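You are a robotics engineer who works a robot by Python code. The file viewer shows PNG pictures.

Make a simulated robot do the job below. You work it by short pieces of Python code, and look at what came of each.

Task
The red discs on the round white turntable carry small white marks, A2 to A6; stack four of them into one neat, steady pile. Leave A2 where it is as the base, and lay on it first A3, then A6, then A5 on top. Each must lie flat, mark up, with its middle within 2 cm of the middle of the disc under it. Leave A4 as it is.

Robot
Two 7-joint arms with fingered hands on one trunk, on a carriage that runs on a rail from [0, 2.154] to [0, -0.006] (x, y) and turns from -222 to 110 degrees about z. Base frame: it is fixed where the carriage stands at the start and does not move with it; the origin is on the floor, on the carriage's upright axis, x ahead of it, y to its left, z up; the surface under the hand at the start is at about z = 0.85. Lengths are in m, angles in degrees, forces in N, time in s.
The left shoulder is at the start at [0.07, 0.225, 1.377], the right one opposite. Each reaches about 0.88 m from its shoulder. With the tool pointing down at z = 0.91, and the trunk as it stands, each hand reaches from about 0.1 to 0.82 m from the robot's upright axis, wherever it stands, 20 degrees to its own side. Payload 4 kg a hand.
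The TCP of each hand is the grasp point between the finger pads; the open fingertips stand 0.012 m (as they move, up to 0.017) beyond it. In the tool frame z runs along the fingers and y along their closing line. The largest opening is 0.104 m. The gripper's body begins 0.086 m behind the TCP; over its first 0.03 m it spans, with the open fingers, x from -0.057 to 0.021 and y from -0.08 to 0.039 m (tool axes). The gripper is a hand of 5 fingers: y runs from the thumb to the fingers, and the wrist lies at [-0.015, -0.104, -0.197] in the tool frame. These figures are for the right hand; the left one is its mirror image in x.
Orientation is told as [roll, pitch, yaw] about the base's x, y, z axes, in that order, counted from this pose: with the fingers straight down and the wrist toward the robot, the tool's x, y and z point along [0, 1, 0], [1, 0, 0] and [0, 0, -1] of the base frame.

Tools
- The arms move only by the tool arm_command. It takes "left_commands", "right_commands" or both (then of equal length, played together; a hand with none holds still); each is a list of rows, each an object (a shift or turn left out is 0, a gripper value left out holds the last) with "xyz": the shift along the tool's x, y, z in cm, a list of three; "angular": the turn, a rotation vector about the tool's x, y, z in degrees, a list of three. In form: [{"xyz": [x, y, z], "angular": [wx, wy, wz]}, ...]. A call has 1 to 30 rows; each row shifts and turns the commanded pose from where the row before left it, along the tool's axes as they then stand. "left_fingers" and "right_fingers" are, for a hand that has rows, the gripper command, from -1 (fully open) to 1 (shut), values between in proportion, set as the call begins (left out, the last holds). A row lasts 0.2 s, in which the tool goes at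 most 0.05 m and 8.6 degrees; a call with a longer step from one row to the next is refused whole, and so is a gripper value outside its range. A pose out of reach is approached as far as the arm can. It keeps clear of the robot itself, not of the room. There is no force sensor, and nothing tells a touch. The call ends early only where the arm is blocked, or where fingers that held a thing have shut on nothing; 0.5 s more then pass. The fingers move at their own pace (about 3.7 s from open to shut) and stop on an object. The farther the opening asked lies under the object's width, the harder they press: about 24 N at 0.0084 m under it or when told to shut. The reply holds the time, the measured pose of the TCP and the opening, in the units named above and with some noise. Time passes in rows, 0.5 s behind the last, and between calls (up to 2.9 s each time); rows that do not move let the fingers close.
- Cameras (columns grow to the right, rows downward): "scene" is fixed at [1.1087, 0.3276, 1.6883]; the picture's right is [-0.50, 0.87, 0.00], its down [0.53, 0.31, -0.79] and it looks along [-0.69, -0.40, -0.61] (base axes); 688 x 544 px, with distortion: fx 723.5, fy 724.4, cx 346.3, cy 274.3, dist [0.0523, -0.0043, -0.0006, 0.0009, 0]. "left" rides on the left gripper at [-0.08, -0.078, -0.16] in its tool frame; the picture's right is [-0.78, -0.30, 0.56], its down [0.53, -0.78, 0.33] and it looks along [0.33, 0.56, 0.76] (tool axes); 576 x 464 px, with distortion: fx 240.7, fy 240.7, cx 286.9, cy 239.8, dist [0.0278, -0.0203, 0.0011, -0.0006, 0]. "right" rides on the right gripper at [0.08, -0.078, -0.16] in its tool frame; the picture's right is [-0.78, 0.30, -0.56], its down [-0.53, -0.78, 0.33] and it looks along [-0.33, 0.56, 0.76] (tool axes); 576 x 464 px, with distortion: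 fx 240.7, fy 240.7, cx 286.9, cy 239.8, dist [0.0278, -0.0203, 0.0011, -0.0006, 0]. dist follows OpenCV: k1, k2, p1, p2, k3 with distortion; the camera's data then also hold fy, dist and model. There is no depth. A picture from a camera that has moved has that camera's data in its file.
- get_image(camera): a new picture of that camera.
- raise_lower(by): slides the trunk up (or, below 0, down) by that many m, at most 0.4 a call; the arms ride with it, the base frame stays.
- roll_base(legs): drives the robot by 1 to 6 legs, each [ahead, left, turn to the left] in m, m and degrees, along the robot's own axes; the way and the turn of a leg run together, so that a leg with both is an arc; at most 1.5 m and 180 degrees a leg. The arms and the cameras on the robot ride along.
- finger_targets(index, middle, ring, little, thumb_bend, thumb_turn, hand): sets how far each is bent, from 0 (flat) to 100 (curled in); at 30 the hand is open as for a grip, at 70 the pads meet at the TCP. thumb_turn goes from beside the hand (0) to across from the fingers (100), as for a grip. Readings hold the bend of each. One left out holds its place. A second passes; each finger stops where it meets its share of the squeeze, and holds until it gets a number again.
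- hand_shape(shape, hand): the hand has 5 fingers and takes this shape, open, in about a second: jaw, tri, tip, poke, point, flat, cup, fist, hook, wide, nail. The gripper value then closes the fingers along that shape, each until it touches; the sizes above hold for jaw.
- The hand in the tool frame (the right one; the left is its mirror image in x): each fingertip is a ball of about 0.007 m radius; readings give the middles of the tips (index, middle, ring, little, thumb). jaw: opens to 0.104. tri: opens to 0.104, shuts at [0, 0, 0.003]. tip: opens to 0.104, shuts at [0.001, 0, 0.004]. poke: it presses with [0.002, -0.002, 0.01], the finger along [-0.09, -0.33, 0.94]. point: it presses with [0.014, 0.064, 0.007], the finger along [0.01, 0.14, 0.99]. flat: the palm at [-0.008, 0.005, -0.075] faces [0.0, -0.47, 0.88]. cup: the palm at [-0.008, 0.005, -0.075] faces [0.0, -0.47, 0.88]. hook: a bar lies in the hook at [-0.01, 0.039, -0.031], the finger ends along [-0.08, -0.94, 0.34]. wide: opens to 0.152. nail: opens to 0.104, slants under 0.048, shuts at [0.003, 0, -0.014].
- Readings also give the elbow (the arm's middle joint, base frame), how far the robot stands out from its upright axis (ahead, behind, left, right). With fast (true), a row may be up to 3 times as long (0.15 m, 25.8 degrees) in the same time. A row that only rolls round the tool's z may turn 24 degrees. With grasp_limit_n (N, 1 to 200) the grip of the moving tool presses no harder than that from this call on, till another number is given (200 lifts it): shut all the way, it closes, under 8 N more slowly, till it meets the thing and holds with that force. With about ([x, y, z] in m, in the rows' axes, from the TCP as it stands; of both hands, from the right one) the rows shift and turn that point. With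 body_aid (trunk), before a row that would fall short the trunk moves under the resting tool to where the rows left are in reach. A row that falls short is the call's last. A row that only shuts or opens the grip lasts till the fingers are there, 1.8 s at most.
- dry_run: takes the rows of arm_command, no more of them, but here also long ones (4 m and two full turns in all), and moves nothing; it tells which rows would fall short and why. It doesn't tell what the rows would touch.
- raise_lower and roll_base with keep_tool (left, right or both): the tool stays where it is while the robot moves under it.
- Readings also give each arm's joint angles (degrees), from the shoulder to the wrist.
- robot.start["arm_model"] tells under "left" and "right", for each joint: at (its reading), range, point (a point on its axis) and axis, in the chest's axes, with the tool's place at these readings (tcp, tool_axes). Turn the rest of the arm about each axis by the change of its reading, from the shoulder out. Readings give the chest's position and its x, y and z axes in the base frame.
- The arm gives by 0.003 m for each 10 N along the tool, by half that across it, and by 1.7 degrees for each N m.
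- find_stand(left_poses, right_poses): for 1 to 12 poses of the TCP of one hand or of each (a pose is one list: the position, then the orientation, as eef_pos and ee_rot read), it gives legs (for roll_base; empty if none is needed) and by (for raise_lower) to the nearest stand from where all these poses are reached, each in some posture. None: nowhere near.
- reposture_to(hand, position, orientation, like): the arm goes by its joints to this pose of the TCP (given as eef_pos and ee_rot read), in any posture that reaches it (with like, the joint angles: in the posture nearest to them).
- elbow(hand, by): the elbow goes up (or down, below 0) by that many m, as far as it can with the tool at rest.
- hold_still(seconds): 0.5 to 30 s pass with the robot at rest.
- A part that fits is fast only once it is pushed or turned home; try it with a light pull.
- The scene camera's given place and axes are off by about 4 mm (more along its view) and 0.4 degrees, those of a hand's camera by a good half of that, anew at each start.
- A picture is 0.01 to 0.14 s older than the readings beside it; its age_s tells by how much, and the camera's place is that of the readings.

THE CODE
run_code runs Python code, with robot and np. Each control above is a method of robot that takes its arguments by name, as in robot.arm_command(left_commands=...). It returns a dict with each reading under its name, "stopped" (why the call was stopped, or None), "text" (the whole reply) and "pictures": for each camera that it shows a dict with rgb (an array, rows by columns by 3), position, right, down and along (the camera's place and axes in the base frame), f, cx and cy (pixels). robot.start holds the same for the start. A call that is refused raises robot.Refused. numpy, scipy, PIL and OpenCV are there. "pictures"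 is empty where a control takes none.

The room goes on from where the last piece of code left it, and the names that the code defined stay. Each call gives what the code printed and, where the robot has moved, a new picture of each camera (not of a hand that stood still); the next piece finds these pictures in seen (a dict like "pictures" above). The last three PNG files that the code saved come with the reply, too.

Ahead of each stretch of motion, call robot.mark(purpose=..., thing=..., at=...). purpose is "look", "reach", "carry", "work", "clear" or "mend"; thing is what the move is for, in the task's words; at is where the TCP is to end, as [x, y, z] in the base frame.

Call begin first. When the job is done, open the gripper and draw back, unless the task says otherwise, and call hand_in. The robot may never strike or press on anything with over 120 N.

Request:
begin()

```text
The code runs in /workdir/runs/start0.
time: 0.0
left_eef_pos: [0.5305, 0.2714, 1.2951]
left_ee_rot: [-0.1, 0.0, 0.0]
left_opening: 0.1034
left_shape: jaw
left_bend: [30.0, 30.0, 30.0, 30.0, 30.0, 97.0]
left_fingertips: [[-0.0062, 0.0576, 0.0025], [0.0109, 0.0591, 0.0039], [0.0276, 0.0597, 0.0001], [0.0431, 0.0567, -0.0184], [0.0001, -0.0595, 0.0025]]
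left_joint angles: [69.4, 56.4, -41.9, 117.0, 63.0, -98.6, 45.7]
left_elbow: [0.2641, 0.5018, 1.322]
right_eef_pos: [0.6068, -0.1594, 1.3124]
right_ee_rot: [0.0, 0.0, 0.1]
right_opening: 0.1037
right_shape: jaw
right_bend: [30.0, 30.0, 30.0, 30.0, 30.0, 97.0]
right_fingertips: [[0.0058, 0.0579, 0.0023], [-0.0116, 0.0591, 0.0041], [-0.0282, 0.0591, 0.0001], [-0.0435, 0.0569, -0.0187], [-0.0012, -0.0591, 0.0022]]
right_joint angles: [79.9, 34.1, -52.3, 99.9, -126.3, 101.2, -130.8]
right_elbow: [0.3592, -0.4006, 1.3379]
trunk travel left (down, up): [-0.872, 0.068]
robot x, y, heading: [0.0063, -0.0012, 0.3]
stands out: [0.683, 0.228, 2.374, 0.482]
chest position: [0.0005, -0.0002, 1.3776]
chest axes: [[1.0, 0.0, 0.0], [0.0, 1.0, 0.0], [0.0, 0.0, 1.0]]
at 0 s; pictures: scene, right, left
```

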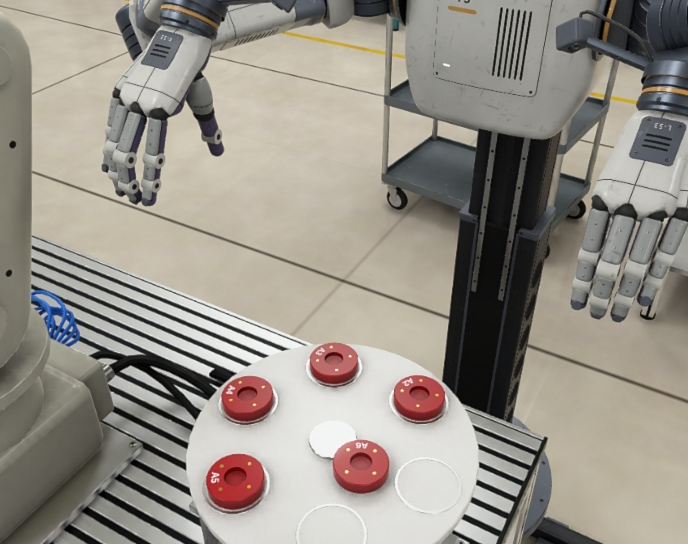

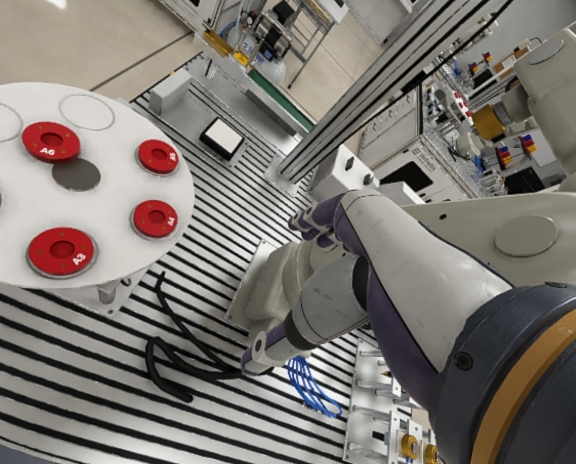

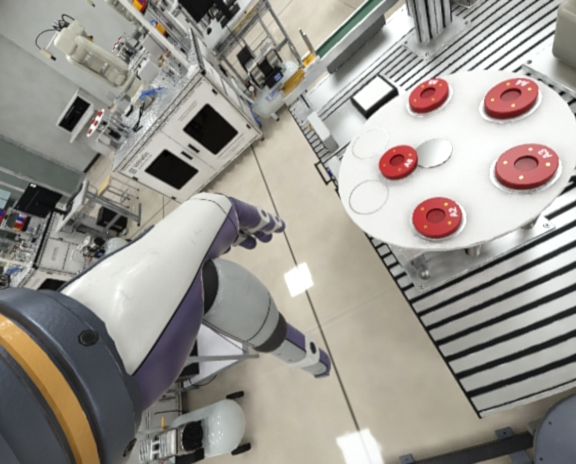

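```python
from PIL import Image
import cv2
S=robot.start
print(S.keys())
for k,p in S['pictures'].items():
    print(k,{a:b for a,b in p.items() if a!='rgb'})
    Image.fromarray(p['rgb']).save(f'start_{k}.png')
print(S['arm_model'])
def crop(p,box,s=4,name='c.png'):
    im=Image.fromarray(p['rgb']).crop(box); im=im.resize((im.width*s,im.height*s),Image.BICUBIC); im.save(name)
P0=S['pictures']
crop(P0['scene'],(170,320,500,544),3,'c1.png')
crop(P0['left'],(326,50,576,270),4,'c2.png')
crop(P0['right'],(0,70,220,310),4,'c3.png')
```

```text
dict_keys(['stopped', 'text', 'time', 'left_eef_pos', 'left_ee_rot', 'left_opening', 'left_shape', 'left_bend', 'left_fingertips', 'left_joint angles', 'left_elbow', 'right_eef_pos', 'right_ee_rot', 'right_opening', 'right_shape', 'right_bend', 'right_fingertips', 'right_joint angles', 'right_elbow', 'trunk travel left (down, up)', 'robot x, y, heading', 'stands out', 'chest position', 'chest axes', 'pictures', 'arm_model'])
scene {'position': array([1.1087, 0.3276, 1.6883]), 'right': array([-0.4998,  0.8662,  0.    ]), 'down': array([ 0.5295,  0.3055, -0.7914]), 'along': array([-0.6855, -0.3955, -0.6113]), 'f': 723.5, 'cx': 346.3, 'cy': 274.3, 'fy': 724.4, 'dist': array([ 0.0523, -0.0043, -0.0006,  0.0009,  0.    ]), 'model': 'radial', 'age_s': 0.085}
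right {'position': array([ 0.5285, -0.078 ,  1.4717]), 'right': array([ 0.2957, -0.7763,  0.5567]), 'down': array([-0.7774, -0.5342, -0.3322]), 'along': array([ 0.5553, -0.3346, -0.7614]), 'f': 240.7, 'cx': 286.9, 'cy': 239.8, 'fy': 240.7, 'dist': array([ 0.0278, -0.0203,  0.0011, -0.0006,  0.    ]), 'model': 'radial', 'age_s': 0.037}
left {'position': array([0.4534, 0.1904, 1.4547]), 'right': array([-0.2966, -0.7759, -0.5567]), 'down': array([-0.777 ,  0.5351, -0.3317]), 'along': array([ 0.5552,  0.3342, -0.7616]), 'f': 240.7, 'cx': 286.9, 'cy': 239.8, 'fy': 240.7, 'dist': array([ 0.0278, -0.0203,  0.0011, -0.0006,  0.    ]), 'model': 'radial', 'age_s': 0.031}
{'left': {'at': [69.38, 56.37, -41.9, 116.95, 63.0, -98.55, 45.66], 'range': [[-66.0, 170.0], [-23.0, 147.0], [-147.0, 147.0], [2.0, 144.0], [-164.0, 164.0], [-115.0, 115.0], [-172.0, 172.0]], 'point': [[0.07, 0.155, 0.0], [0.07, 0.225, 0.0], [0.1228, 0.3099, -0.0199], [0.2619, 0.5007, -0.0563], [0.3256, 0.4398, -0.0005], [0.4262, 0.2859, 0.1159], [0.4593, 0.2859, 0.0719]], 'axis': [[0.0, -1.0, 0.0], [0.3522, 0.0, 0.9359], [-0.5184, -0.8326, 0.1951], [0.3447, -0.4122, -0.8434], [-0.4627, 0.7071, -0.5347], [-0.5712, -0.6991, -0.4302], [-0.6016, 0.0, 0.7988]], 'slides': [False, False, False, False, False, False, False], 'tcp': [0.5306, 0.2709, -0.0814], 'tool_axes': [[-0.0001, 1.0, -0.0001], [1.0, 0.0001, -0.0002], [-0.0002, -0.0001, -1.0]]}, 'right': {'at': [79.93, 34.13, -52.28, 99.94, -126.33, 101.24, -130.85], 'range': [[-66.0, 170.0], [-23.0, 147.0], [-147.0, 147.0], [2.0, 144.0], [-164.0, 164.0], [-115.0, 115.0], [-172.0, 172.0]], 'point': [[0.07, -0.155, 0.0], [0.07, -0.225, 0.0], [0.1531, -0.2822, -0.0148], [0.3579, -0.4027, -0.0387], [0.4163, -0.3355, 0.0157], [0.5023, -0.1741, 0.1336], [0.5354, -0.1741, 0.0897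]], 'axis': [[0.0, -1.0, 0.0], [-0.1749, 0.0, -0.9846], [0.815, -0.5611, -0.1448], [-0.1996, -0.5064, 0.8389], [0.3952, 0.7418, 0.5418], [-0.604, 0.6542, -0.4551], [0.6017, 0.0, -0.7987]], 'slides': [False, False, False, False, False, False, False], 'tcp': [0.6068, -0.1591, -0.0636], 'tool_axes': [[0.0002, 1.0, 0.0001], [1.0, -0.0002, -0.0001], [-0.0001, 0.0001, -1.0]]}}
at 0 s; pictures: c1.png, c2.png, c3.png
```

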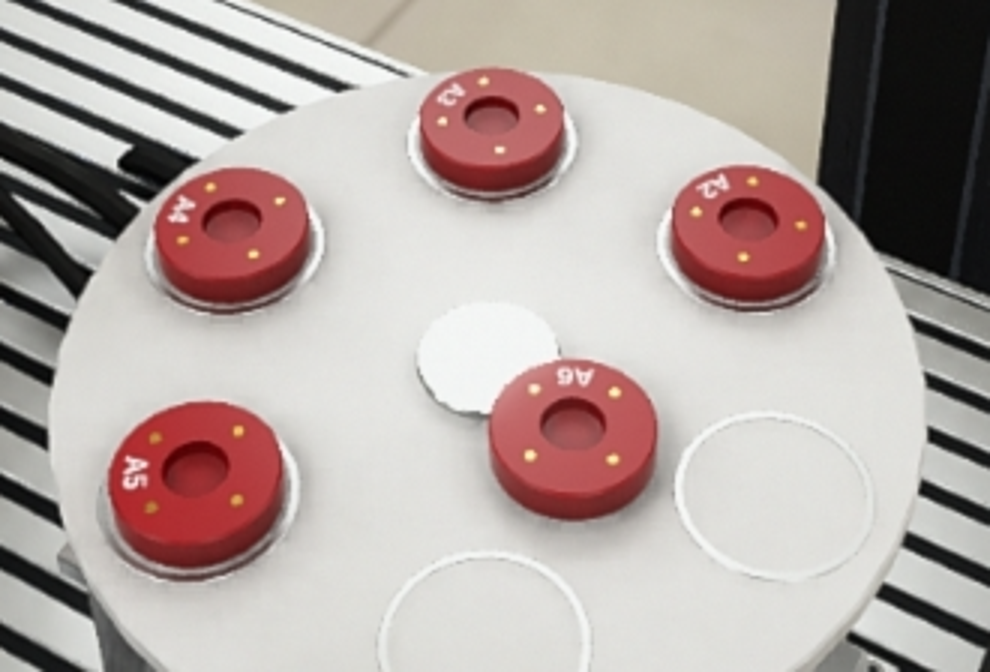

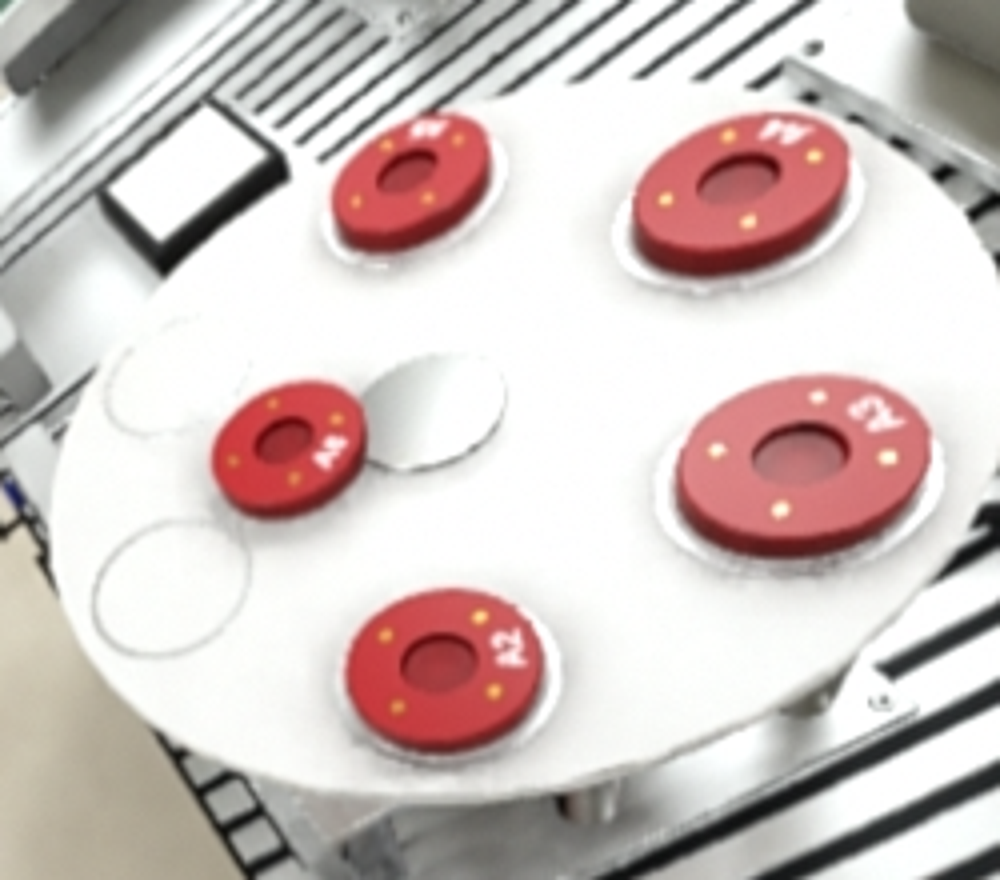

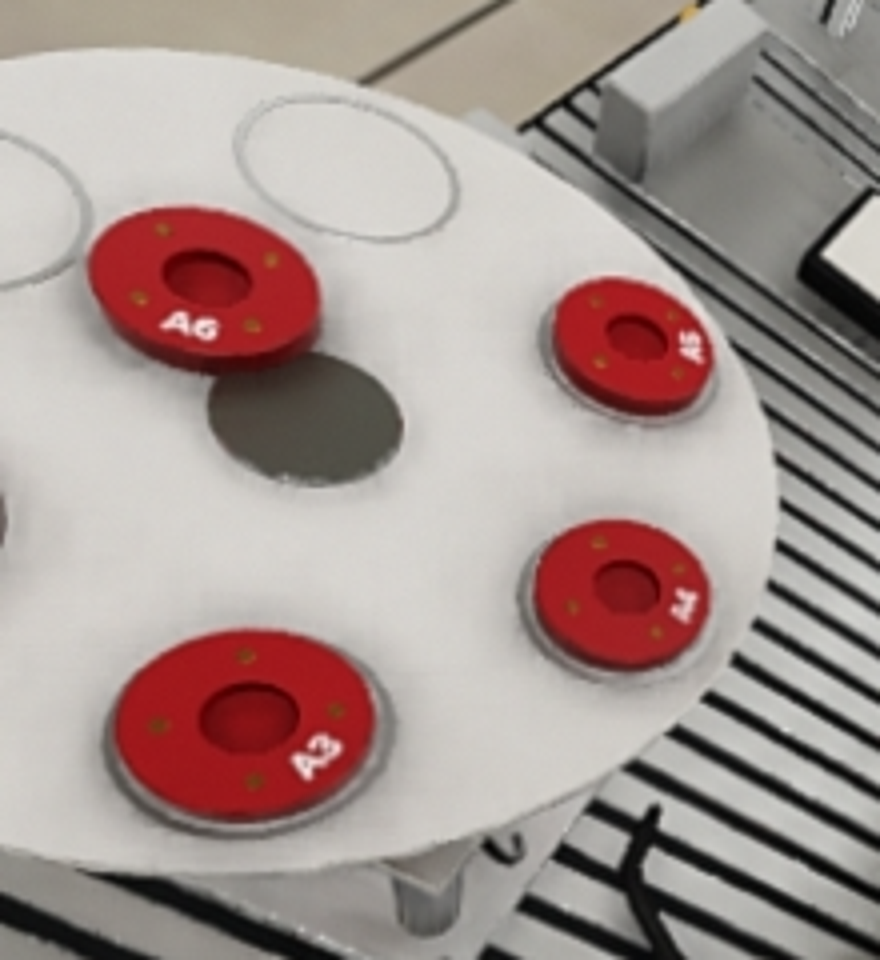

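```python
from scipy.optimize import least_squares
from scipy.spatial.transform import Rotation as Rot
def K(p): return np.array([[p['f'],0,p['cx']],[0,p.get('fy',p['f']),p['cy']],[0,0,1]])
def Rc(p):
    R=np.array([p['right'],p['down'],p['along']]); u,s,vt=np.linalg.svd(R); return u@vt
def ray(p,uv):
    n=cv2.undistortPoints(np.array([[uv]],float),K(p),np.array(p['dist'],float))[0,0]
    d=Rc(p).T@np.array([n[0],n[1],1]); return np.array(p['position']),d/np.linalg.norm(d)
def proj(p,X):
    X=np.atleast_2d(np.array(X,float)); Xc=(X-p['position'])@Rc(p).T
    return cv2.projectPoints(Xc,np.zeros(3),np.zeros(3),K(p),np.array(p['dist'],float))[0][:,0]
def onz(p,uv,z):
    o,d=ray(p,uv); return o+d*(z-o[2])/d[2]
def tri(obs):
    A=np.zeros((3,3));b=np.zeros(3)
    for p,uv in obs:
        o,d=ray(p,uv);M=np.eye(3)-np.outer(d,d);A+=M;b+=M@o
    X=np.linalg.solve(A,b)
    return X,[np.round(proj(p,X)[0]-uv,1) for p,uv in obs]
def un(box,s,uv): return np.array([box[0]+(uv[0]+.5)/s-.5,box[1]+(uv[1]+.5)/s-.5])
def refine(p,uv,r=2):
    im=p['rgb'].astype(float); g=im[...,1]-im[...,2]
    u=np.array(uv,float)
    for _ in range(3):
        x0,y0=int(round(u[0])),int(round(u[1]))
        w=g[y0-r:y0+r+1,x0-r:x0+r+1]; w=np.clip(w-w.min()-0.3*(w.max()-w.min()),0,None)
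        yy,xx=np.mgrid[y0-r:y0+r+1,x0-r:x0+r+1]; u=np.array([(w*xx).sum(),(w*yy).sum()])/w.sum()
    return u
bs,bl,br=(170,320),(326,50),(0,70)
# order: the dot at the mark's start side, the dot at its end side, then onward
D={'A3':dict(scene=[(484,81),(442,121),(500,150),(541,108)],left=[(818,397),(888,457),(780,510),(716,450)],right=[(254,782),(337,711),(246,656),(159,725)]),
'A4':dict(scene=[(210,187),(182,240),(253,254),(280,201)],left=[(815,156),(728,135),(665,200),(748,221)],right=[(657,632),(679,569),(599,543),(573,607)]),
'A5':dict(scene=[(155,438),(151,507),(237,500),(238,431)],left=[(458,139),(387,145),(356,202),(428,198)],right=[(677,374),(672,315),(596,302),(600,363)]),
'A6':dict(scene=[(614,392),(534,389),(530,455),(612,460)],left=[(294,478),(336,419),(273,403),(233,461)],right=[(139,298),(252,326),(271,260),(163,230)]),
'A2':dict(scene=[(752,181),(696,212),(743,257),(801,225)],left=[(494,691),(480,617),(385,635),(397,707)])}
cfg={'scene':(bs,3),'left':(bl,4),'right':(br,4)}
OBS={}
np.set_printoptions(precision=4,suppress=True,linewidth=150)
for n,d in D.items():
    pts=[]
    for i in range(4):
        obs=[(P0[c],refine(P0[c],un(*cfg[c],d[c][i]))) for c in d]
        OBS[n,i]={c:o[1] for c,o in zip(d,obs)}
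        X,e=tri(obs);pts.append(X);print(n,i,X,e)
    print(n,'centre',np.mean(pts,0))
```

```text
A3 0 [0.5948 0.0109 1.1213] [array([ 0.3, -2.3]), array([7. , 6.6]), array([ 6.5, -9.4])]
A3 1 [0.6028 0.0028 1.1018] [array([ 4.4, -1.2]), array([-12.3,  -6.6]), array([ 0.5, 10.8])]
A3 2 [0.6054 0.03   1.1018] [array([ 4.7, -1.2]), array([-11. ,  -6.9]), array([ 0.5, 11. ])]
A3 3 [0.597  0.0372 1.1212] [array([ 0.5, -2. ]), array([7.1, 6.2]), array([ 6.6, -9.5])]
A3 centre [0.6    0.0203 1.1115]
A4 0 [ 0.6843 -0.0502  1.1114] [array([ 1.4, -1.1]), array([-2.5,  0.9]), array([1.9, 1. ])]
A4 1 [ 0.7104 -0.0429  1.1118] [array([ 1.4, -1. ]), array([-2.3,  0.8]), array([1.8, 1.1])]
A4 2 [ 0.7033 -0.0171  1.1116] [array([ 1.6, -1. ]), array([-1.9,  0.7]), array([2. , 0.9])]
A4 3 [ 0.6773 -0.0241  1.1114] [array([ 1.6, -1.1]), array([-2.2,  0.8]), array([2.2, 0.9])]
A4 centre [ 0.6938 -0.0336  1.1115]
A5 0 [0.7838 0.002  1.1125] [array([ 1.5, -0.7]), array([-1.4,  0.3]), array([1.4, 1.1])]
A5 1 [0.8055 0.0175 1.1129] [array([ 1.6, -0.8]), array([-1.4,  0.3]), array([1.4, 1.2])]
A5 2 [0.7902 0.0394 1.1128] [array([ 1.8, -0.6]), array([-1. ,  0.2]), array([1.6, 1. ])]
A5 3 [0.7682 0.0238 1.1125] [array([ 1.7, -0.7]), array([-1.2,  0.3]), array([1.7, 1. ])]
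A5 centre [0.7869 0.0207 1.1127]
A6 0 [0.6935 0.1232 1.1128] [array([ 2.7, -0.7]), array([-0.6, -0.4]), array([2.9, 1.4])]
A6 1 [0.7057 0.0994 1.1122] [array([ 2.3, -0.8]), array([-0.9, -0.1]), array([2.7, 1.4])]
A6 2 [0.7294 0.1113 1.113 ] [array([ 2.4, -0.7]), array([-0.7, -0.2]), array([2.5, 1.3])]
A6 3 [0.7174 0.1353 1.113 ] [array([ 2.7, -0.7]), array([-0.6, -0.4]), array([2.7, 1.5])]
A6 centre [0.7115 0.1173 1.1128]
A2 0 [0.5824 0.1194 1.1083] [array([1. , 0.5]), array([ 0.8, -0.7])]
A2 1 [0.6069 0.1081 1.1088] [array([0.7, 0.4]), array([ 0.6, -0.5])]
A2 2 [0.6183 0.1327 1.1093] [array([1. , 0.5]), array([ 0.7, -0.6])]
A2 3 [0.5938 0.144  1.1089] [array([1.2, 0.5]), array([ 0.8, -0.7])]
A2 centre [0.6004 0.126  1.1088]
at 0 s; pictures: none, as the robot has not moved
```

```python
l=[OBS['A3',i]['left'] for i in range(4)]
for i,j in enumerate([1,0,3,2]): OBS['A3',i]['left']=l[j]
for i in range(4): print(tri([(P0[c],u) for c,u in OBS['A3',i].items()]))
def adj(p,v):
    q=dict(p);R=Rot.from_rotvec(v[3:6]).as_matrix()@Rc(p)
    q['position']=p['position']+Rc(p).T@v[:3];q['right'],q['down'],q['along']=R;return q
names=list(D);cams=['scene','left','right']
X0=np.array([tri([(P0[c],u) for c,u in OBS[n,i].items()])[0] for n in names for i in range(4)])
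def res(x):
    v=x[:18].reshape(3,6);z=x[18];XY=x[19:].reshape(-1,2);r=[]
    Q={c:adj(P0[c],v[k]) for k,c in enumerate(cams)}
    k=0
    for n in names:
        for i in range(4):
            for c,u in OBS[n,i].items(): r+=list((proj(Q[c],[*XY[k],z])[0]-u)/0.25)
            k+=1
    r+=list(v[0]/np.array([.003,.003,.006]+[np.radians(.3)]*3))
    for k in (1,2): r+=list(v[k]/np.array([.0018,.0018,.003]+[np.radians(.25)]*3))
    return np.array(r)
s=least_squares(res,np.r_[np.zeros(18),1.11,X0[:,:2].ravel()],x_scale=0.001)
V=s.x[:18].reshape(3,6);print(V[:,:3],np.degrees(V[:,3:]),s.x[18],np.sqrt(np.mean(s.fun**2)))
cov=np.linalg.inv(s.jac.T@s.jac);print(np.sqrt(np.diag(cov))[18:22])
ZT=s.x[18];C={n:s.x[19:].reshape(5,4,2)[k].mean(0) for k,n in enumerate(names)};print(C)
Q0={c:adj(P0[c],V[k]) for k,c in enumerate(cams)}
for k,n in enumerate(names): print(n,np.linalg.norm(s.x[19:].reshape(5,4,2)[k]-C[n],axis=1), [round(tri([(Q0[c],u) for c,u in OBS[n,i].items()])[0][2],4) for i in range(4)])
def circ(c,z,r,n=90):
    t=np.linspace(0,2*np.pi,n);return np.c_[c[0]+r*np.cos(t),c[1]+r*np.sin(t),np.full(n,z)]
def overlay(p,box,s,curves,name,pts=[]):
    im=Image.fromarray(p['rgb']).crop(box); im=np.array(im.resize((im.width*s,im.height*s),Image.BICUBIC))
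    for X,col in curves:
        uv=(proj(p,X)-np.array(box[:2])+.5)*s-.5
        cv2.polylines(im,[np.round(uv*16).astype(np.int32)],False,col,1,cv2.LINE_AA,4)
    for X,col in pts:
        for uv in (proj(p,X)-np.array(box[:2])+.5)*s-.5: cv2.circle(im,tuple(int(round(a)) for a in uv),3,col,-1)
    Image.fromarray(im).save(name)
def redness(p):
    im=p['rgb'].astype(float);return (im[...,0]-(im[...,1]+im[...,2])/2)
from skimage import measure
```

```text
(array([0.5857, 0.0079, 1.1111]), [array([ 2.3, -1.4]), array([-2.7,  0.4]), array([4. , 0.9])])
(array([0.6122, 0.0057, 1.111 ]), [array([ 2.1, -1.2]), array([-2.5,  0.3]), array([3.3, 1.1])])
(array([0.6147, 0.0327, 1.1107]), [array([ 2.5, -0.8]), array([-1.6, -0.2]), array([3.3, 1.2])])
(array([0.588 , 0.0346, 1.1114]), [array([ 2.3, -1.3]), array([-2.2,  0.2]), array([4.2, 1. ])])
[[ 0.002  -0.0003 -0.0023]
 [ 0.0006 -0.0003  0.0007]
 [ 0.0002 -0.0001 -0.0002]] [[-0.4704 -0.2603 -0.1621]
 [-0.1024  0.1738  0.073 ]
 [ 0.0591  0.0904 -0.012 ]] 1.1176926091660364 0.48378195214258557
[0.0028 0.0016 0.0014 0.0016]
{'A3': array([0.5977, 0.0222]), 'A4': array([ 0.6902, -0.0314]), 'A5': array([0.7828, 0.022 ]), 'A6': array([0.7083, 0.118 ]), 'A2': array([0.5978, 0.129 ])}
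A3 [0.0188 0.0187 0.019  0.0186] [np.float64(1.1179), np.float64(1.1176), np.float64(1.117), np.float64(1.1179)]
A4 [0.0189 0.0189 0.0188 0.0188] [np.float64(1.1178), np.float64(1.1179), np.float64(1.1176), np.float64(1.1177)]
A5 [0.0188 0.0188 0.0188 0.0189] [np.float64(1.1177), np.float64(1.1178), np.float64(1.1177), np.float64(1.1176)]
A6 [0.0188 0.0187 0.0187 0.0188] [np.float64(1.1178), np.float64(1.1173), np.float64(1.1178), np.float64(1.1178)]
A2 [0.0187 0.0188 0.0188 0.0188] [np.float64(1.1177), np.float64(1.1178), np.float64(1.1178), np.float64(1.1178)]
Traceback (most recent call last):
  File "code3", line 39, in <module>
    from skimage import measure
ModuleNotFoundError: No module named 'skimage'
at 0 s; pictures: none, as the robot has not moved
```

```python
def outline(p,c,z,thr=None):
    r=redness(p);u=proj(p,[c[0],c[1],z])[0];S_=4
    big=cv2.resize(r,None,fx=S_,fy=S_,interpolation=cv2.INTER_CUBIC)
    m=(big>(thr or 45)).astype(np.uint8)
    cs,_=cv2.findContours(m,cv2.RETR_EXTERNAL,cv2.CHAIN_APPROX_NONE)
    for k in cs:
        if cv2.pointPolygonTest(k,(float(u[0]*S_),float(u[1]*S_)),False)>0: return (k[:,0]+.5)/S_-.5
def hull(p,c,z,r,h):
    uv=np.r_[proj(p,circ(c,z,r)),proj(p,circ(c,z-h,r))].astype(np.float32)
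    return cv2.convexHull(uv)
for n in names:
    ol={c:outline(Q0[c],C[n],ZT)[::6] for c in D[n]}
    def f(x):
        r=[]
        for c in ol:
            H=hull(Q0[c],C[n],ZT,x[0],x[1]); r+=[cv2.pointPolygonTest(H,(float(a),float(b)),True) for a,b in ol[c]]
        return np.array(r)
    t=least_squares(f,[.027,.015],diff_step=1e-2);print(n,t.x,np.std(t.fun))
cc=np.array([0.6903,0.0755])
for c,box,sc,nm in [('scene',(170,320,500,544),4,'c1.png'),('left',(326,50,576,270),4,'c2.png'),('right',(0,70,220,310),4,'c3.png')]:
    cur=[]
    for n in names: cur+=[(circ(C[n],ZT,.027),(0,255,0)),(circ(C[n],ZT-.015,.027),(0,255,255))]
    cur+=[(circ(cc,ZT-.015,.15),(0,0,255))]
    overlay(Q0[c],box,sc,cur,nm)
```

```text
A3 [0.027  0.0114] 0.45735646968294136
A4 [0.0269 0.0119] 0.4199956663796646
A5 [0.0271 0.0118] 0.36972150183581903
A6 [0.027  0.0113] 0.5402415915098937
A2 [0.0269 0.0124] 0.32903001557720457
at 0 s; pictures: c1.png, c2.png, c3.png
```

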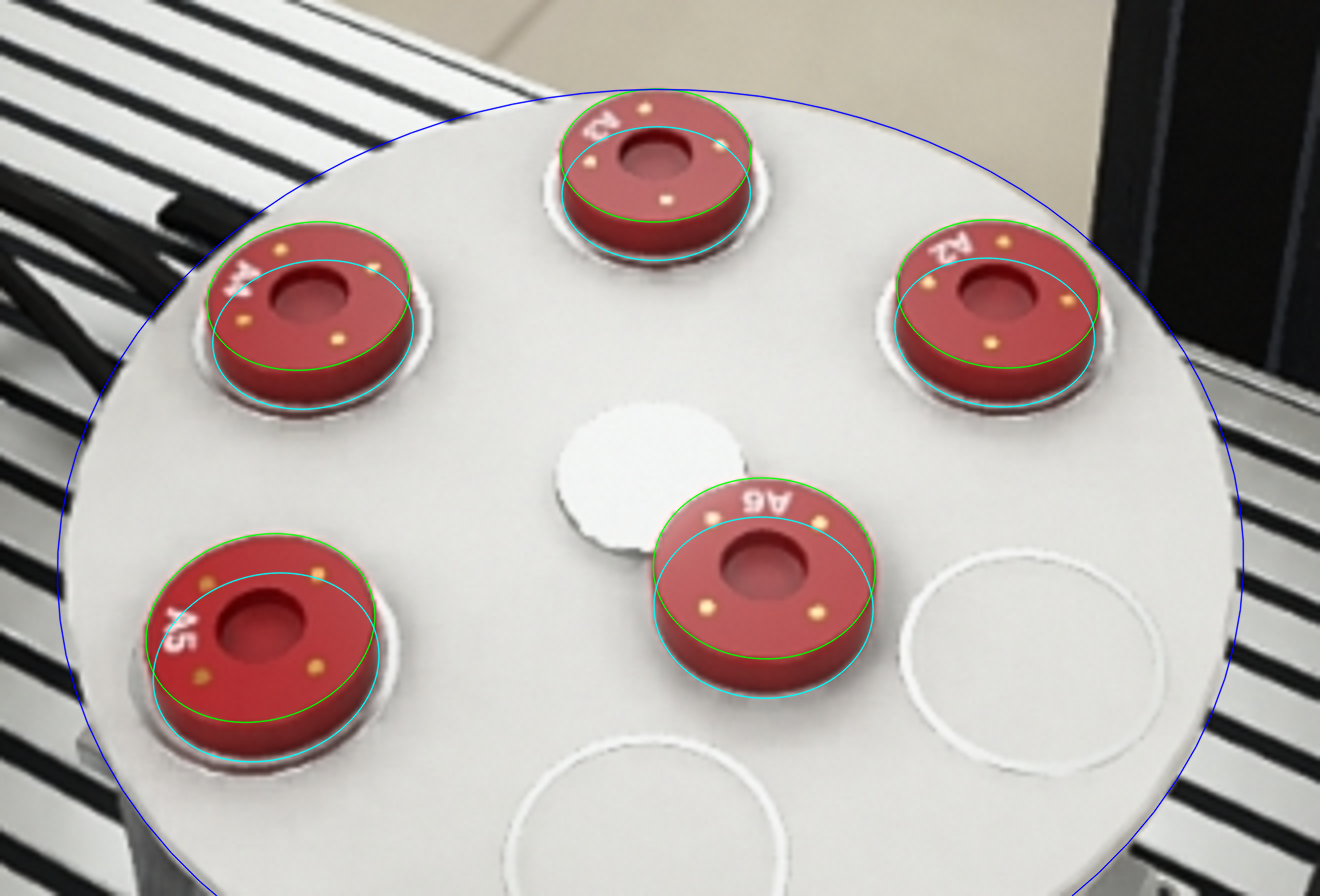

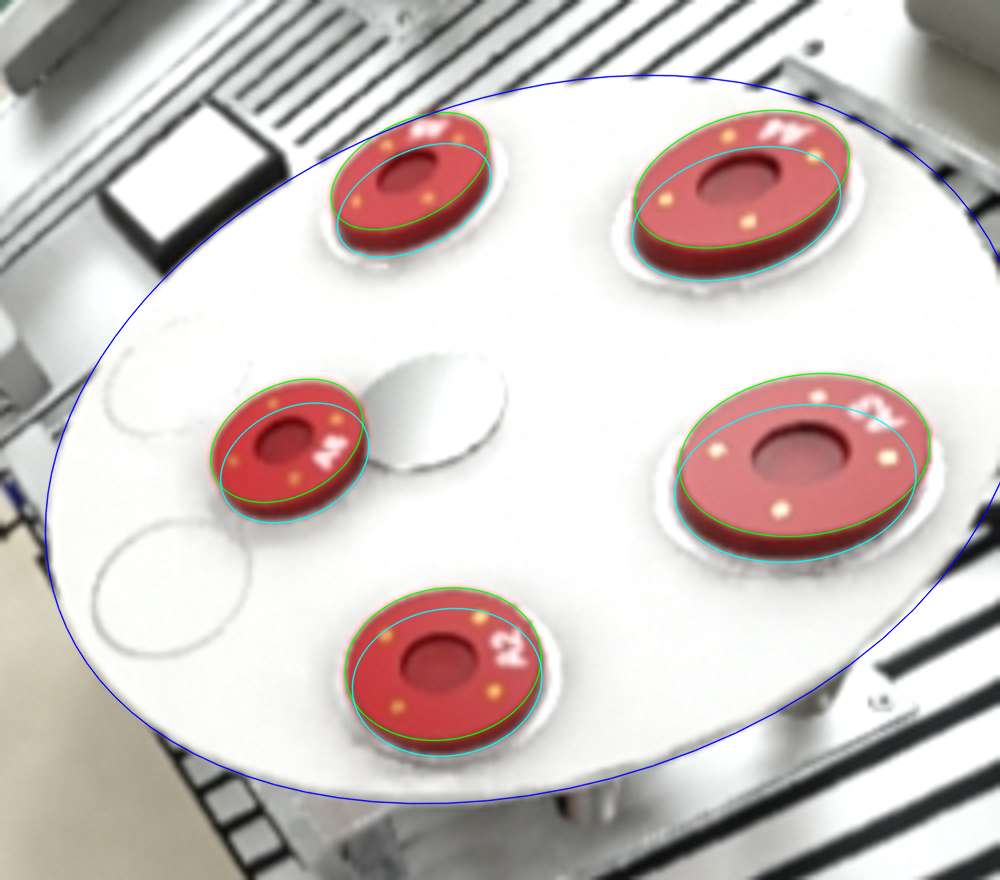

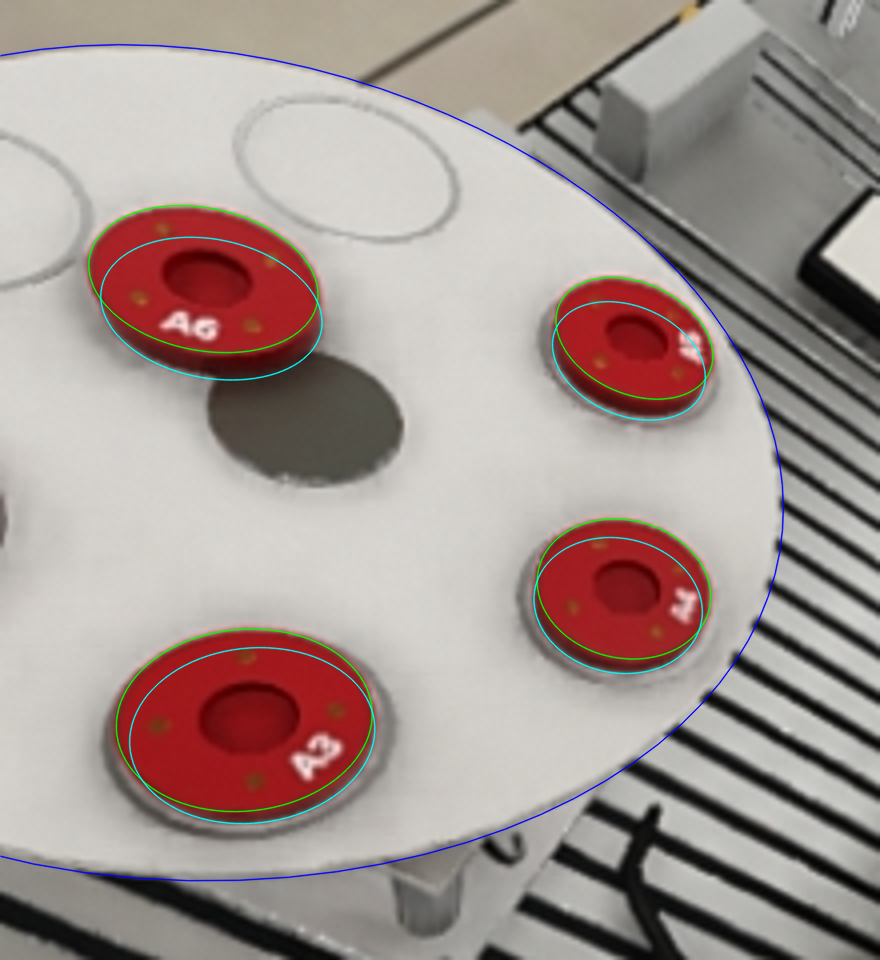

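```python
from scipy.ndimage import map_coordinates
def samp(p,X,ch=None):
    g=p['rgb'].astype(float).mean(2) if ch is None else ch
    uv=proj(p,X);return map_coordinates(g,[uv[:,1],uv[:,0]],order=1,mode='nearest')
from scipy.optimize import minimize
def fitring(p,c0,z,sign):
    best=None
    def sc(x): return -sign*np.mean(samp(p,circ(x[:2],z,x[2]))-.5*samp(p,circ(x[:2],z,x[2]+.003))-.5*samp(p,circ(x[:2],z,x[2]-.003)))
    g=[(sc([c0[0]+a,c0[1]+b,r]),c0[0]+a,c0[1]+b,r) for a in np.arange(-.006,.0061,.001) for b in np.arange(-.006,.0061,.001) for r in (.029,.030,.031,.032)]
    x=min(g)[1:];t=minimize(sc,x,method='Nelder-Mead',options=dict(initial_simplex=np.array(x)+np.r_[np.zeros((1,3)),np.eye(3)*.0005],xatol=1e-5));return t.x,t.fun
for c0,cs in [((0.6903,0.1824),[('scene',1),('left',-1)]),((0.7828,0.129),[('scene',1),('left',-1),('right',-1)])]:
    ob=[]
    for c,sg in cs:
        x,f=fitring(Q0[c],c0,1.1027,sg);print(c,x,f);ob.append((Q0[c],proj(Q0[c],[x[0],x[1],1.1027])[0]))
    print(tri(ob))
R0=np.array([[0,1,0],[1,0,0],[0,0,-1.]])
def RT(rpy): return Rot.from_euler('xyz',rpy,degrees=True).as_matrix()@R0
def torows(start,poses):
    p,R=np.array(start[0],float),RT(start[1]);rows=[]
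    for q,rpy in poses:
        R2=RT(rpy);rows.append(dict(xyz=[float(a) for a in 100*R.T@(np.array(q)-p)],angular=[float(a) for a in Rot.from_matrix(R.T@R2).as_rotvec(degrees=True)]));p,R=np.array(q,float),R2
    return rows
st=(S['left_eef_pos'],S['left_ee_rot'])
for yaw in (0,-10,-20):
    ps=[([*C['A3'],1.17],[0,0,yaw]),([*C['A3'],1.121],[0,0,yaw]),([*C['A2'],1.16],[0,0,yaw]),([*C['A6'],1.121],[0,0,yaw]),([*C['A2'],1.18],[0,0,yaw]),([*C['A5'],1.17],[0,0,yaw]),([*C['A5'],1.121],[0,0,yaw])]
    print(yaw,robot.dry_run(left_commands=torows(st,ps))['text'])
```

```text
scene [0.6887 0.1814 0.0307] -18.93593234228691
left [0.6915 0.1822 0.0311] -22.0404349002165
(array([0.6901, 0.1821, 1.1047]), [array([0.2, 0.1]), array([ 0.1, -0.1])])
scene [0.7816 0.1279 0.0309] -13.07519304082024
left [0.7849 0.131  0.0291] -5.8826909855279474
right [0.7842 0.1294 0.0307] -27.18604338338624
(array([0.7832, 0.1295, 1.1044]), [array([0.7, 1. ]), array([ 0.9, -0.6]), array([-0.7, -0.5])])
0 every row is in reach
left fingertips at the last pose, as now bent (base frame): [[0.841, 0.016, 1.118], [0.842, 0.033, 1.117], [0.843, 0.05, 1.121], [0.84, 0.065, 1.14], [0.724, 0.022, 1.119]]
-10 every row is in reach
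left fingertips at the last pose, as now bent (base frame): [[0.839, 0.006, 1.118], [0.843, 0.022, 1.117], [0.847, 0.039, 1.121], [0.847, 0.054, 1.14], [0.725, 0.032, 1.119]]
-20 every row is in reach
left fingertips at the last pose, as now bent (base frame): [[0.835, -0.004, 1.118], [0.842, 0.012, 1.117], [0.849, 0.028, 1.121], [0.851, 0.043, 1.14], [0.728, 0.042, 1.119]]
at 0 s; pictures: scene
```

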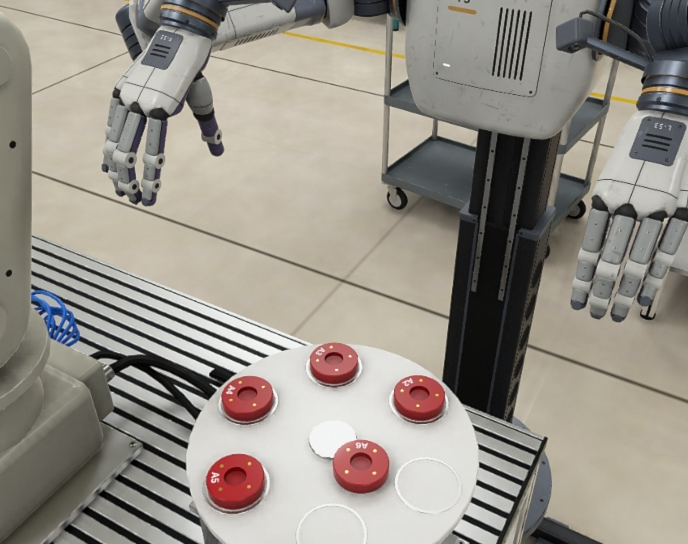

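```python
YAW=-15.
cmd=[np.array([0.5306,0.2710,1.2956]),np.array([0.,0,0])]
def show(r):
    for k in ('stopped','time','left_eef_pos','left_ee_rot','left_opening','left_bend','left_fingertips','left_joint angles','chest position'): print(k,r[k])
def bez(P,n=200):
    from math import comb
    P=np.array(P,float);t=np.linspace(0,1,n)[:,None];d=len(P)-1
    return sum(comb(d,i)*t**i*(1-t)**(d-i)*P[i] for i in range(d+1))
def plan(ctrl,n,rpy=None):
    B=bez([cmd[0]]+list(ctrl));L=np.r_[0,np.cumsum(np.linalg.norm(np.diff(B,axis=0),axis=1))]
    u=np.arange(1,n+1)/n;sm=(1-np.cos(np.pi*u))/2
    rpy=cmd[1] if rpy is None else np.array(rpy,float)
    return [(np.array([np.interp(a*L[-1],L,B[:,k]) for k in range(3)]),cmd[1]+(rpy-cmd[1])*a) for a in sm]
def go(ctrl,n,rpy=None,**kw):
    ps=plan(ctrl,n,rpy);r=robot.arm_command(left_commands=torows(cmd,ps),**kw)
    cmd[0],cmd[1]=ps[-1];show(r);return r
def gv(o): return float(1-o/0.052)
def tcp_for(c,z,off=(0.002,0.0)):
    return np.array([c[0],c[1],z])-RT([0,0,YAW])@np.array([off[0],off[1],0])
T=tcp_for(C['A3'],1.165)
robot.mark(purpose='reach',thing='disc A3',at=[float(a) for a in tcp_for(C['A3'],1.122)])
r=robot.hand_shape(shape='tri',hand='left');show(r)
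r1=go([T+[0,0,0.09],T],12,[0,0,YAW],left_fingers=gv(0.076))
```

```text
stopped None
time 0.9
left_eef_pos [0.5304, 0.2714, 1.2951]
left_ee_rot [-0.1, 0.0, 0.0]
left_opening 0.1022
left_bend [31.0, 30.0, 92.0, 92.0, 30.0, 97.0]
left_fingertips [[-0.0076, 0.0579, 0.0027], [0.0099, 0.0589, 0.0034], [0.0255, -0.0073, -0.0506], [0.0361, -0.0086, -0.0548], [0.0001, -0.0595, 0.0025]]
left_joint angles [69.4, 56.4, -41.9, 117.0, 63.0, -98.6, 45.7]
chest position [0.0005, -0.0002, 1.3776]
stopped None
time 3.8
left_eef_pos [0.5965, 0.0193, 1.1627]
left_ee_rot [0.1, 0.2, -14.9]
left_opening 0.0738
left_bend [41.0, 41.0, 95.0, 96.0, 42.0, 99.0]
left_fingertips [[-0.0093, 0.0448, 0.0038], [0.0082, 0.0454, 0.0033], [0.0253, -0.0072, -0.0547], [0.0356, -0.0072, -0.0616], [0.0001, -0.0452, 0.0034]]
left_joint angles [66.7, 21.7, -62.4, 98.6, 41.5, -86.7, 48.6]
chest position [-0.0003, 0.0005, 1.3761]
at 4 s; pictures: scene, left
```

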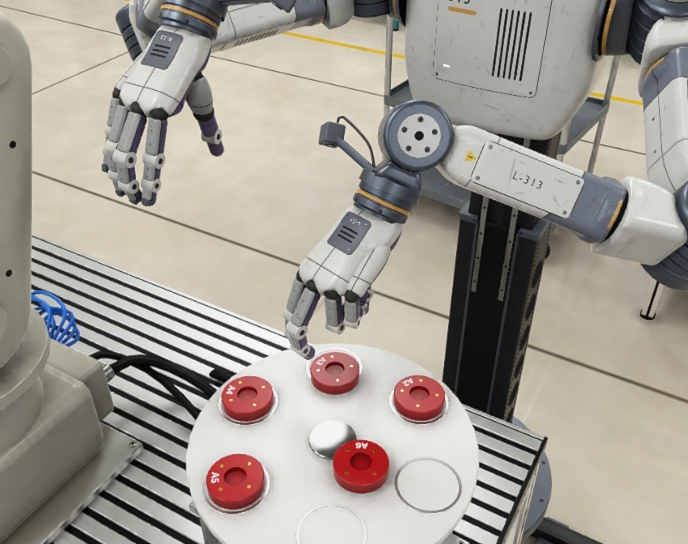

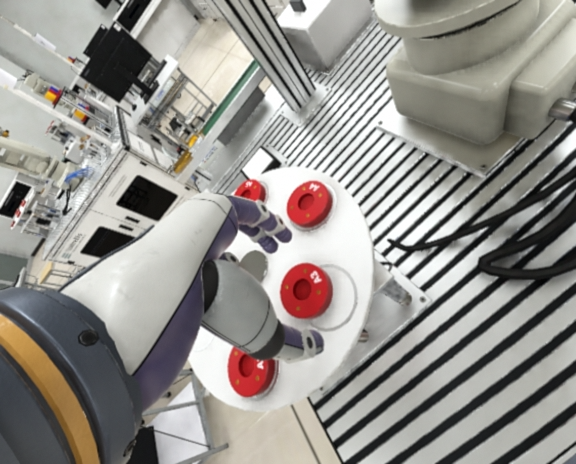

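```python
P1=dict(seen)
Q1={'scene':adj(P1['scene'],V[0])}
def adjh(p,v,p0):
    # error is fixed in the camera's own axes
    w=Rc(p0)@v[3:6]*0+v[3:6]
    return adj(p,v)
Q1['left']=adj(P1['left'],V[1])
cur=[]
for n in names: cur+=[(circ(C[n],ZT,.027),(0,255,0))]
def tips(r): return np.array(r['left_eef_pos'])+np.array(r['left_fingertips'])@RT(r['left_ee_rot']).T
overlay(Q1['scene'],(170,270,500,544),3,cur,'c1.png',[(tips(r1),(255,255,0))])
overlay(Q1['left'],(190,160,400,420),4,cur,'c2.png',[(tips(r1),(255,255,0))])
print({k:(v['age_s']) for k,v in r1['pictures'].items()})
crop(r1['pictures']['scene'],(170,270,500,544),3,'c3.png')
```

```text
{}
Traceback (most recent call last):
  File "code7", line 15, in <module>
    crop(r1['pictures']['scene'],(170,270,500,544),3,'c3.png')
         ~~~~~~~~~~~~~~^^^^^^^^^
KeyError: 'scene'
at 4 s; pictures: c1.png, c2.png
```

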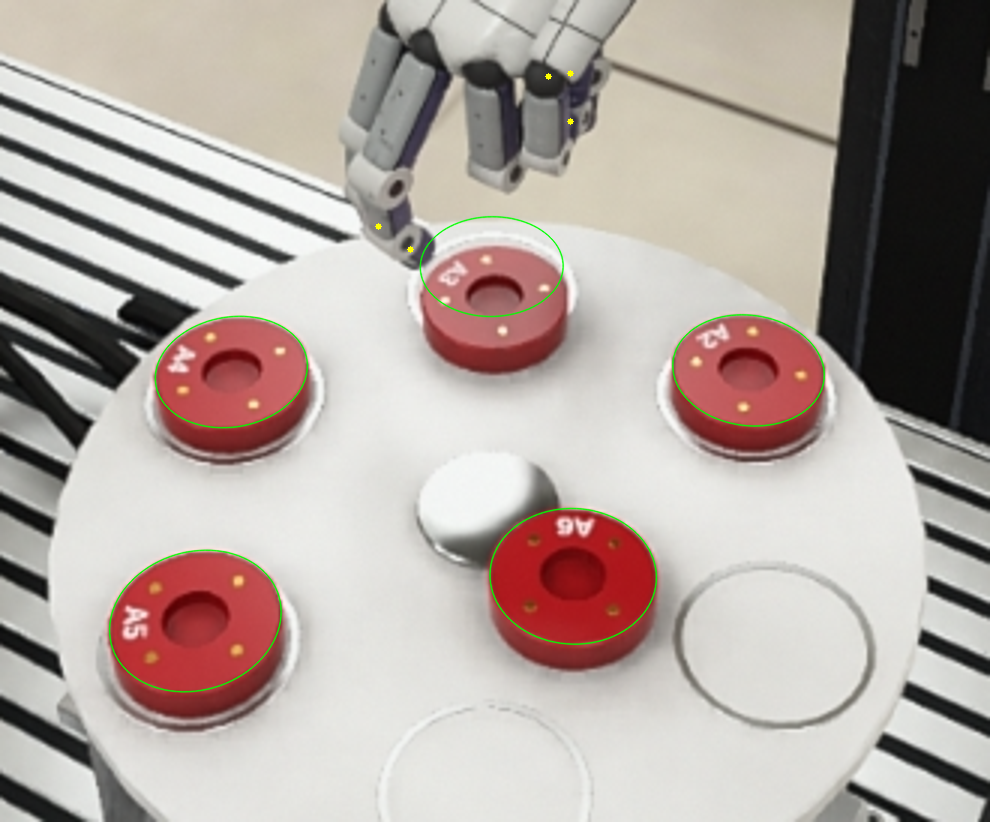

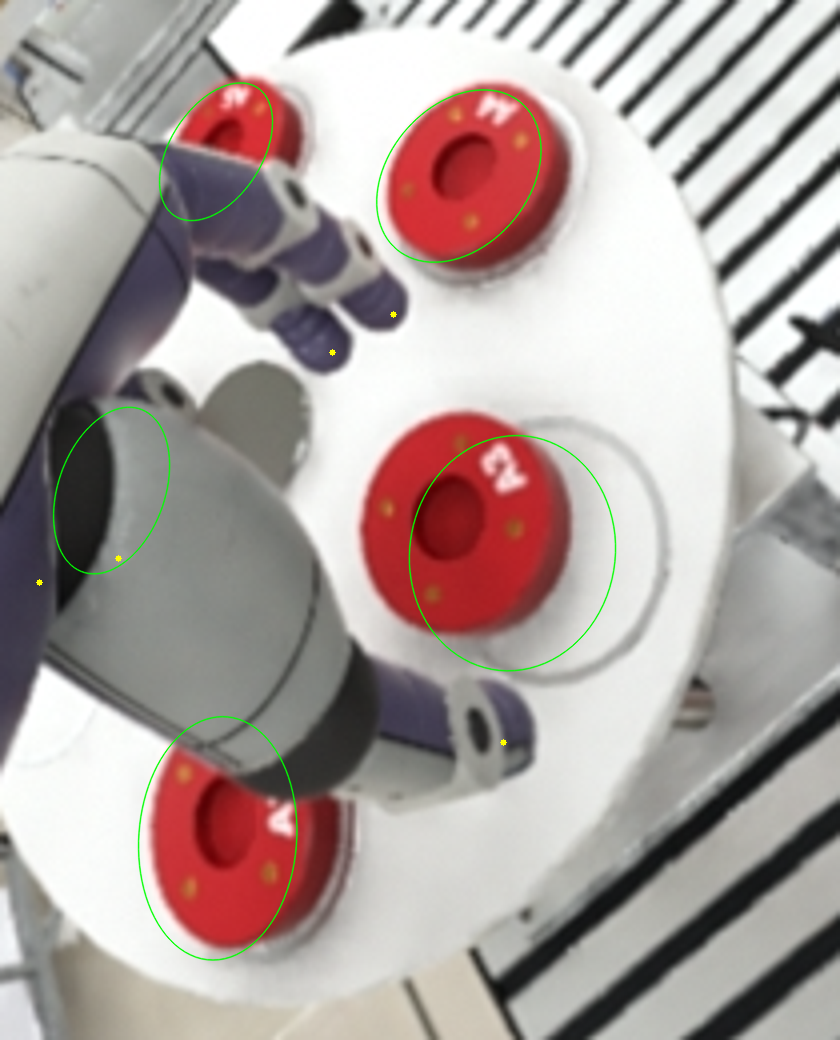

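```python
P2={}
for c in cams:
    g=robot.get_image(camera=c);P2[c]=g['pictures'][c]
print(g['text'])
print(P1['left']['position'],P2['left']['position'],P1['left']['along'],P2['left']['along'],P2['right']['position'],P2['right']['along'])
Q2={c:adj(P2[c],V[k]) for k,c in enumerate(cams)}
overlay(Q2['scene'],(170,270,500,544),3,cur,'c1.png')
overlay(Q2['left'],(190,160,400,420),4,cur,'c2.png')
overlay(Q2['right'],(0,70,220,310),4,cur,'c3.png')
```

```text
taken
[ 0.5021 -0.0384  1.3239] [ 0.5021 -0.0382  1.3241] [ 0.6203  0.1816 -0.7631] [ 0.6204  0.1813 -0.7631] [ 0.5286 -0.0781  1.4716] [ 0.5552 -0.3347 -0.7614]
at 4 s; pictures: c1.png, c2.png, c3.png
```

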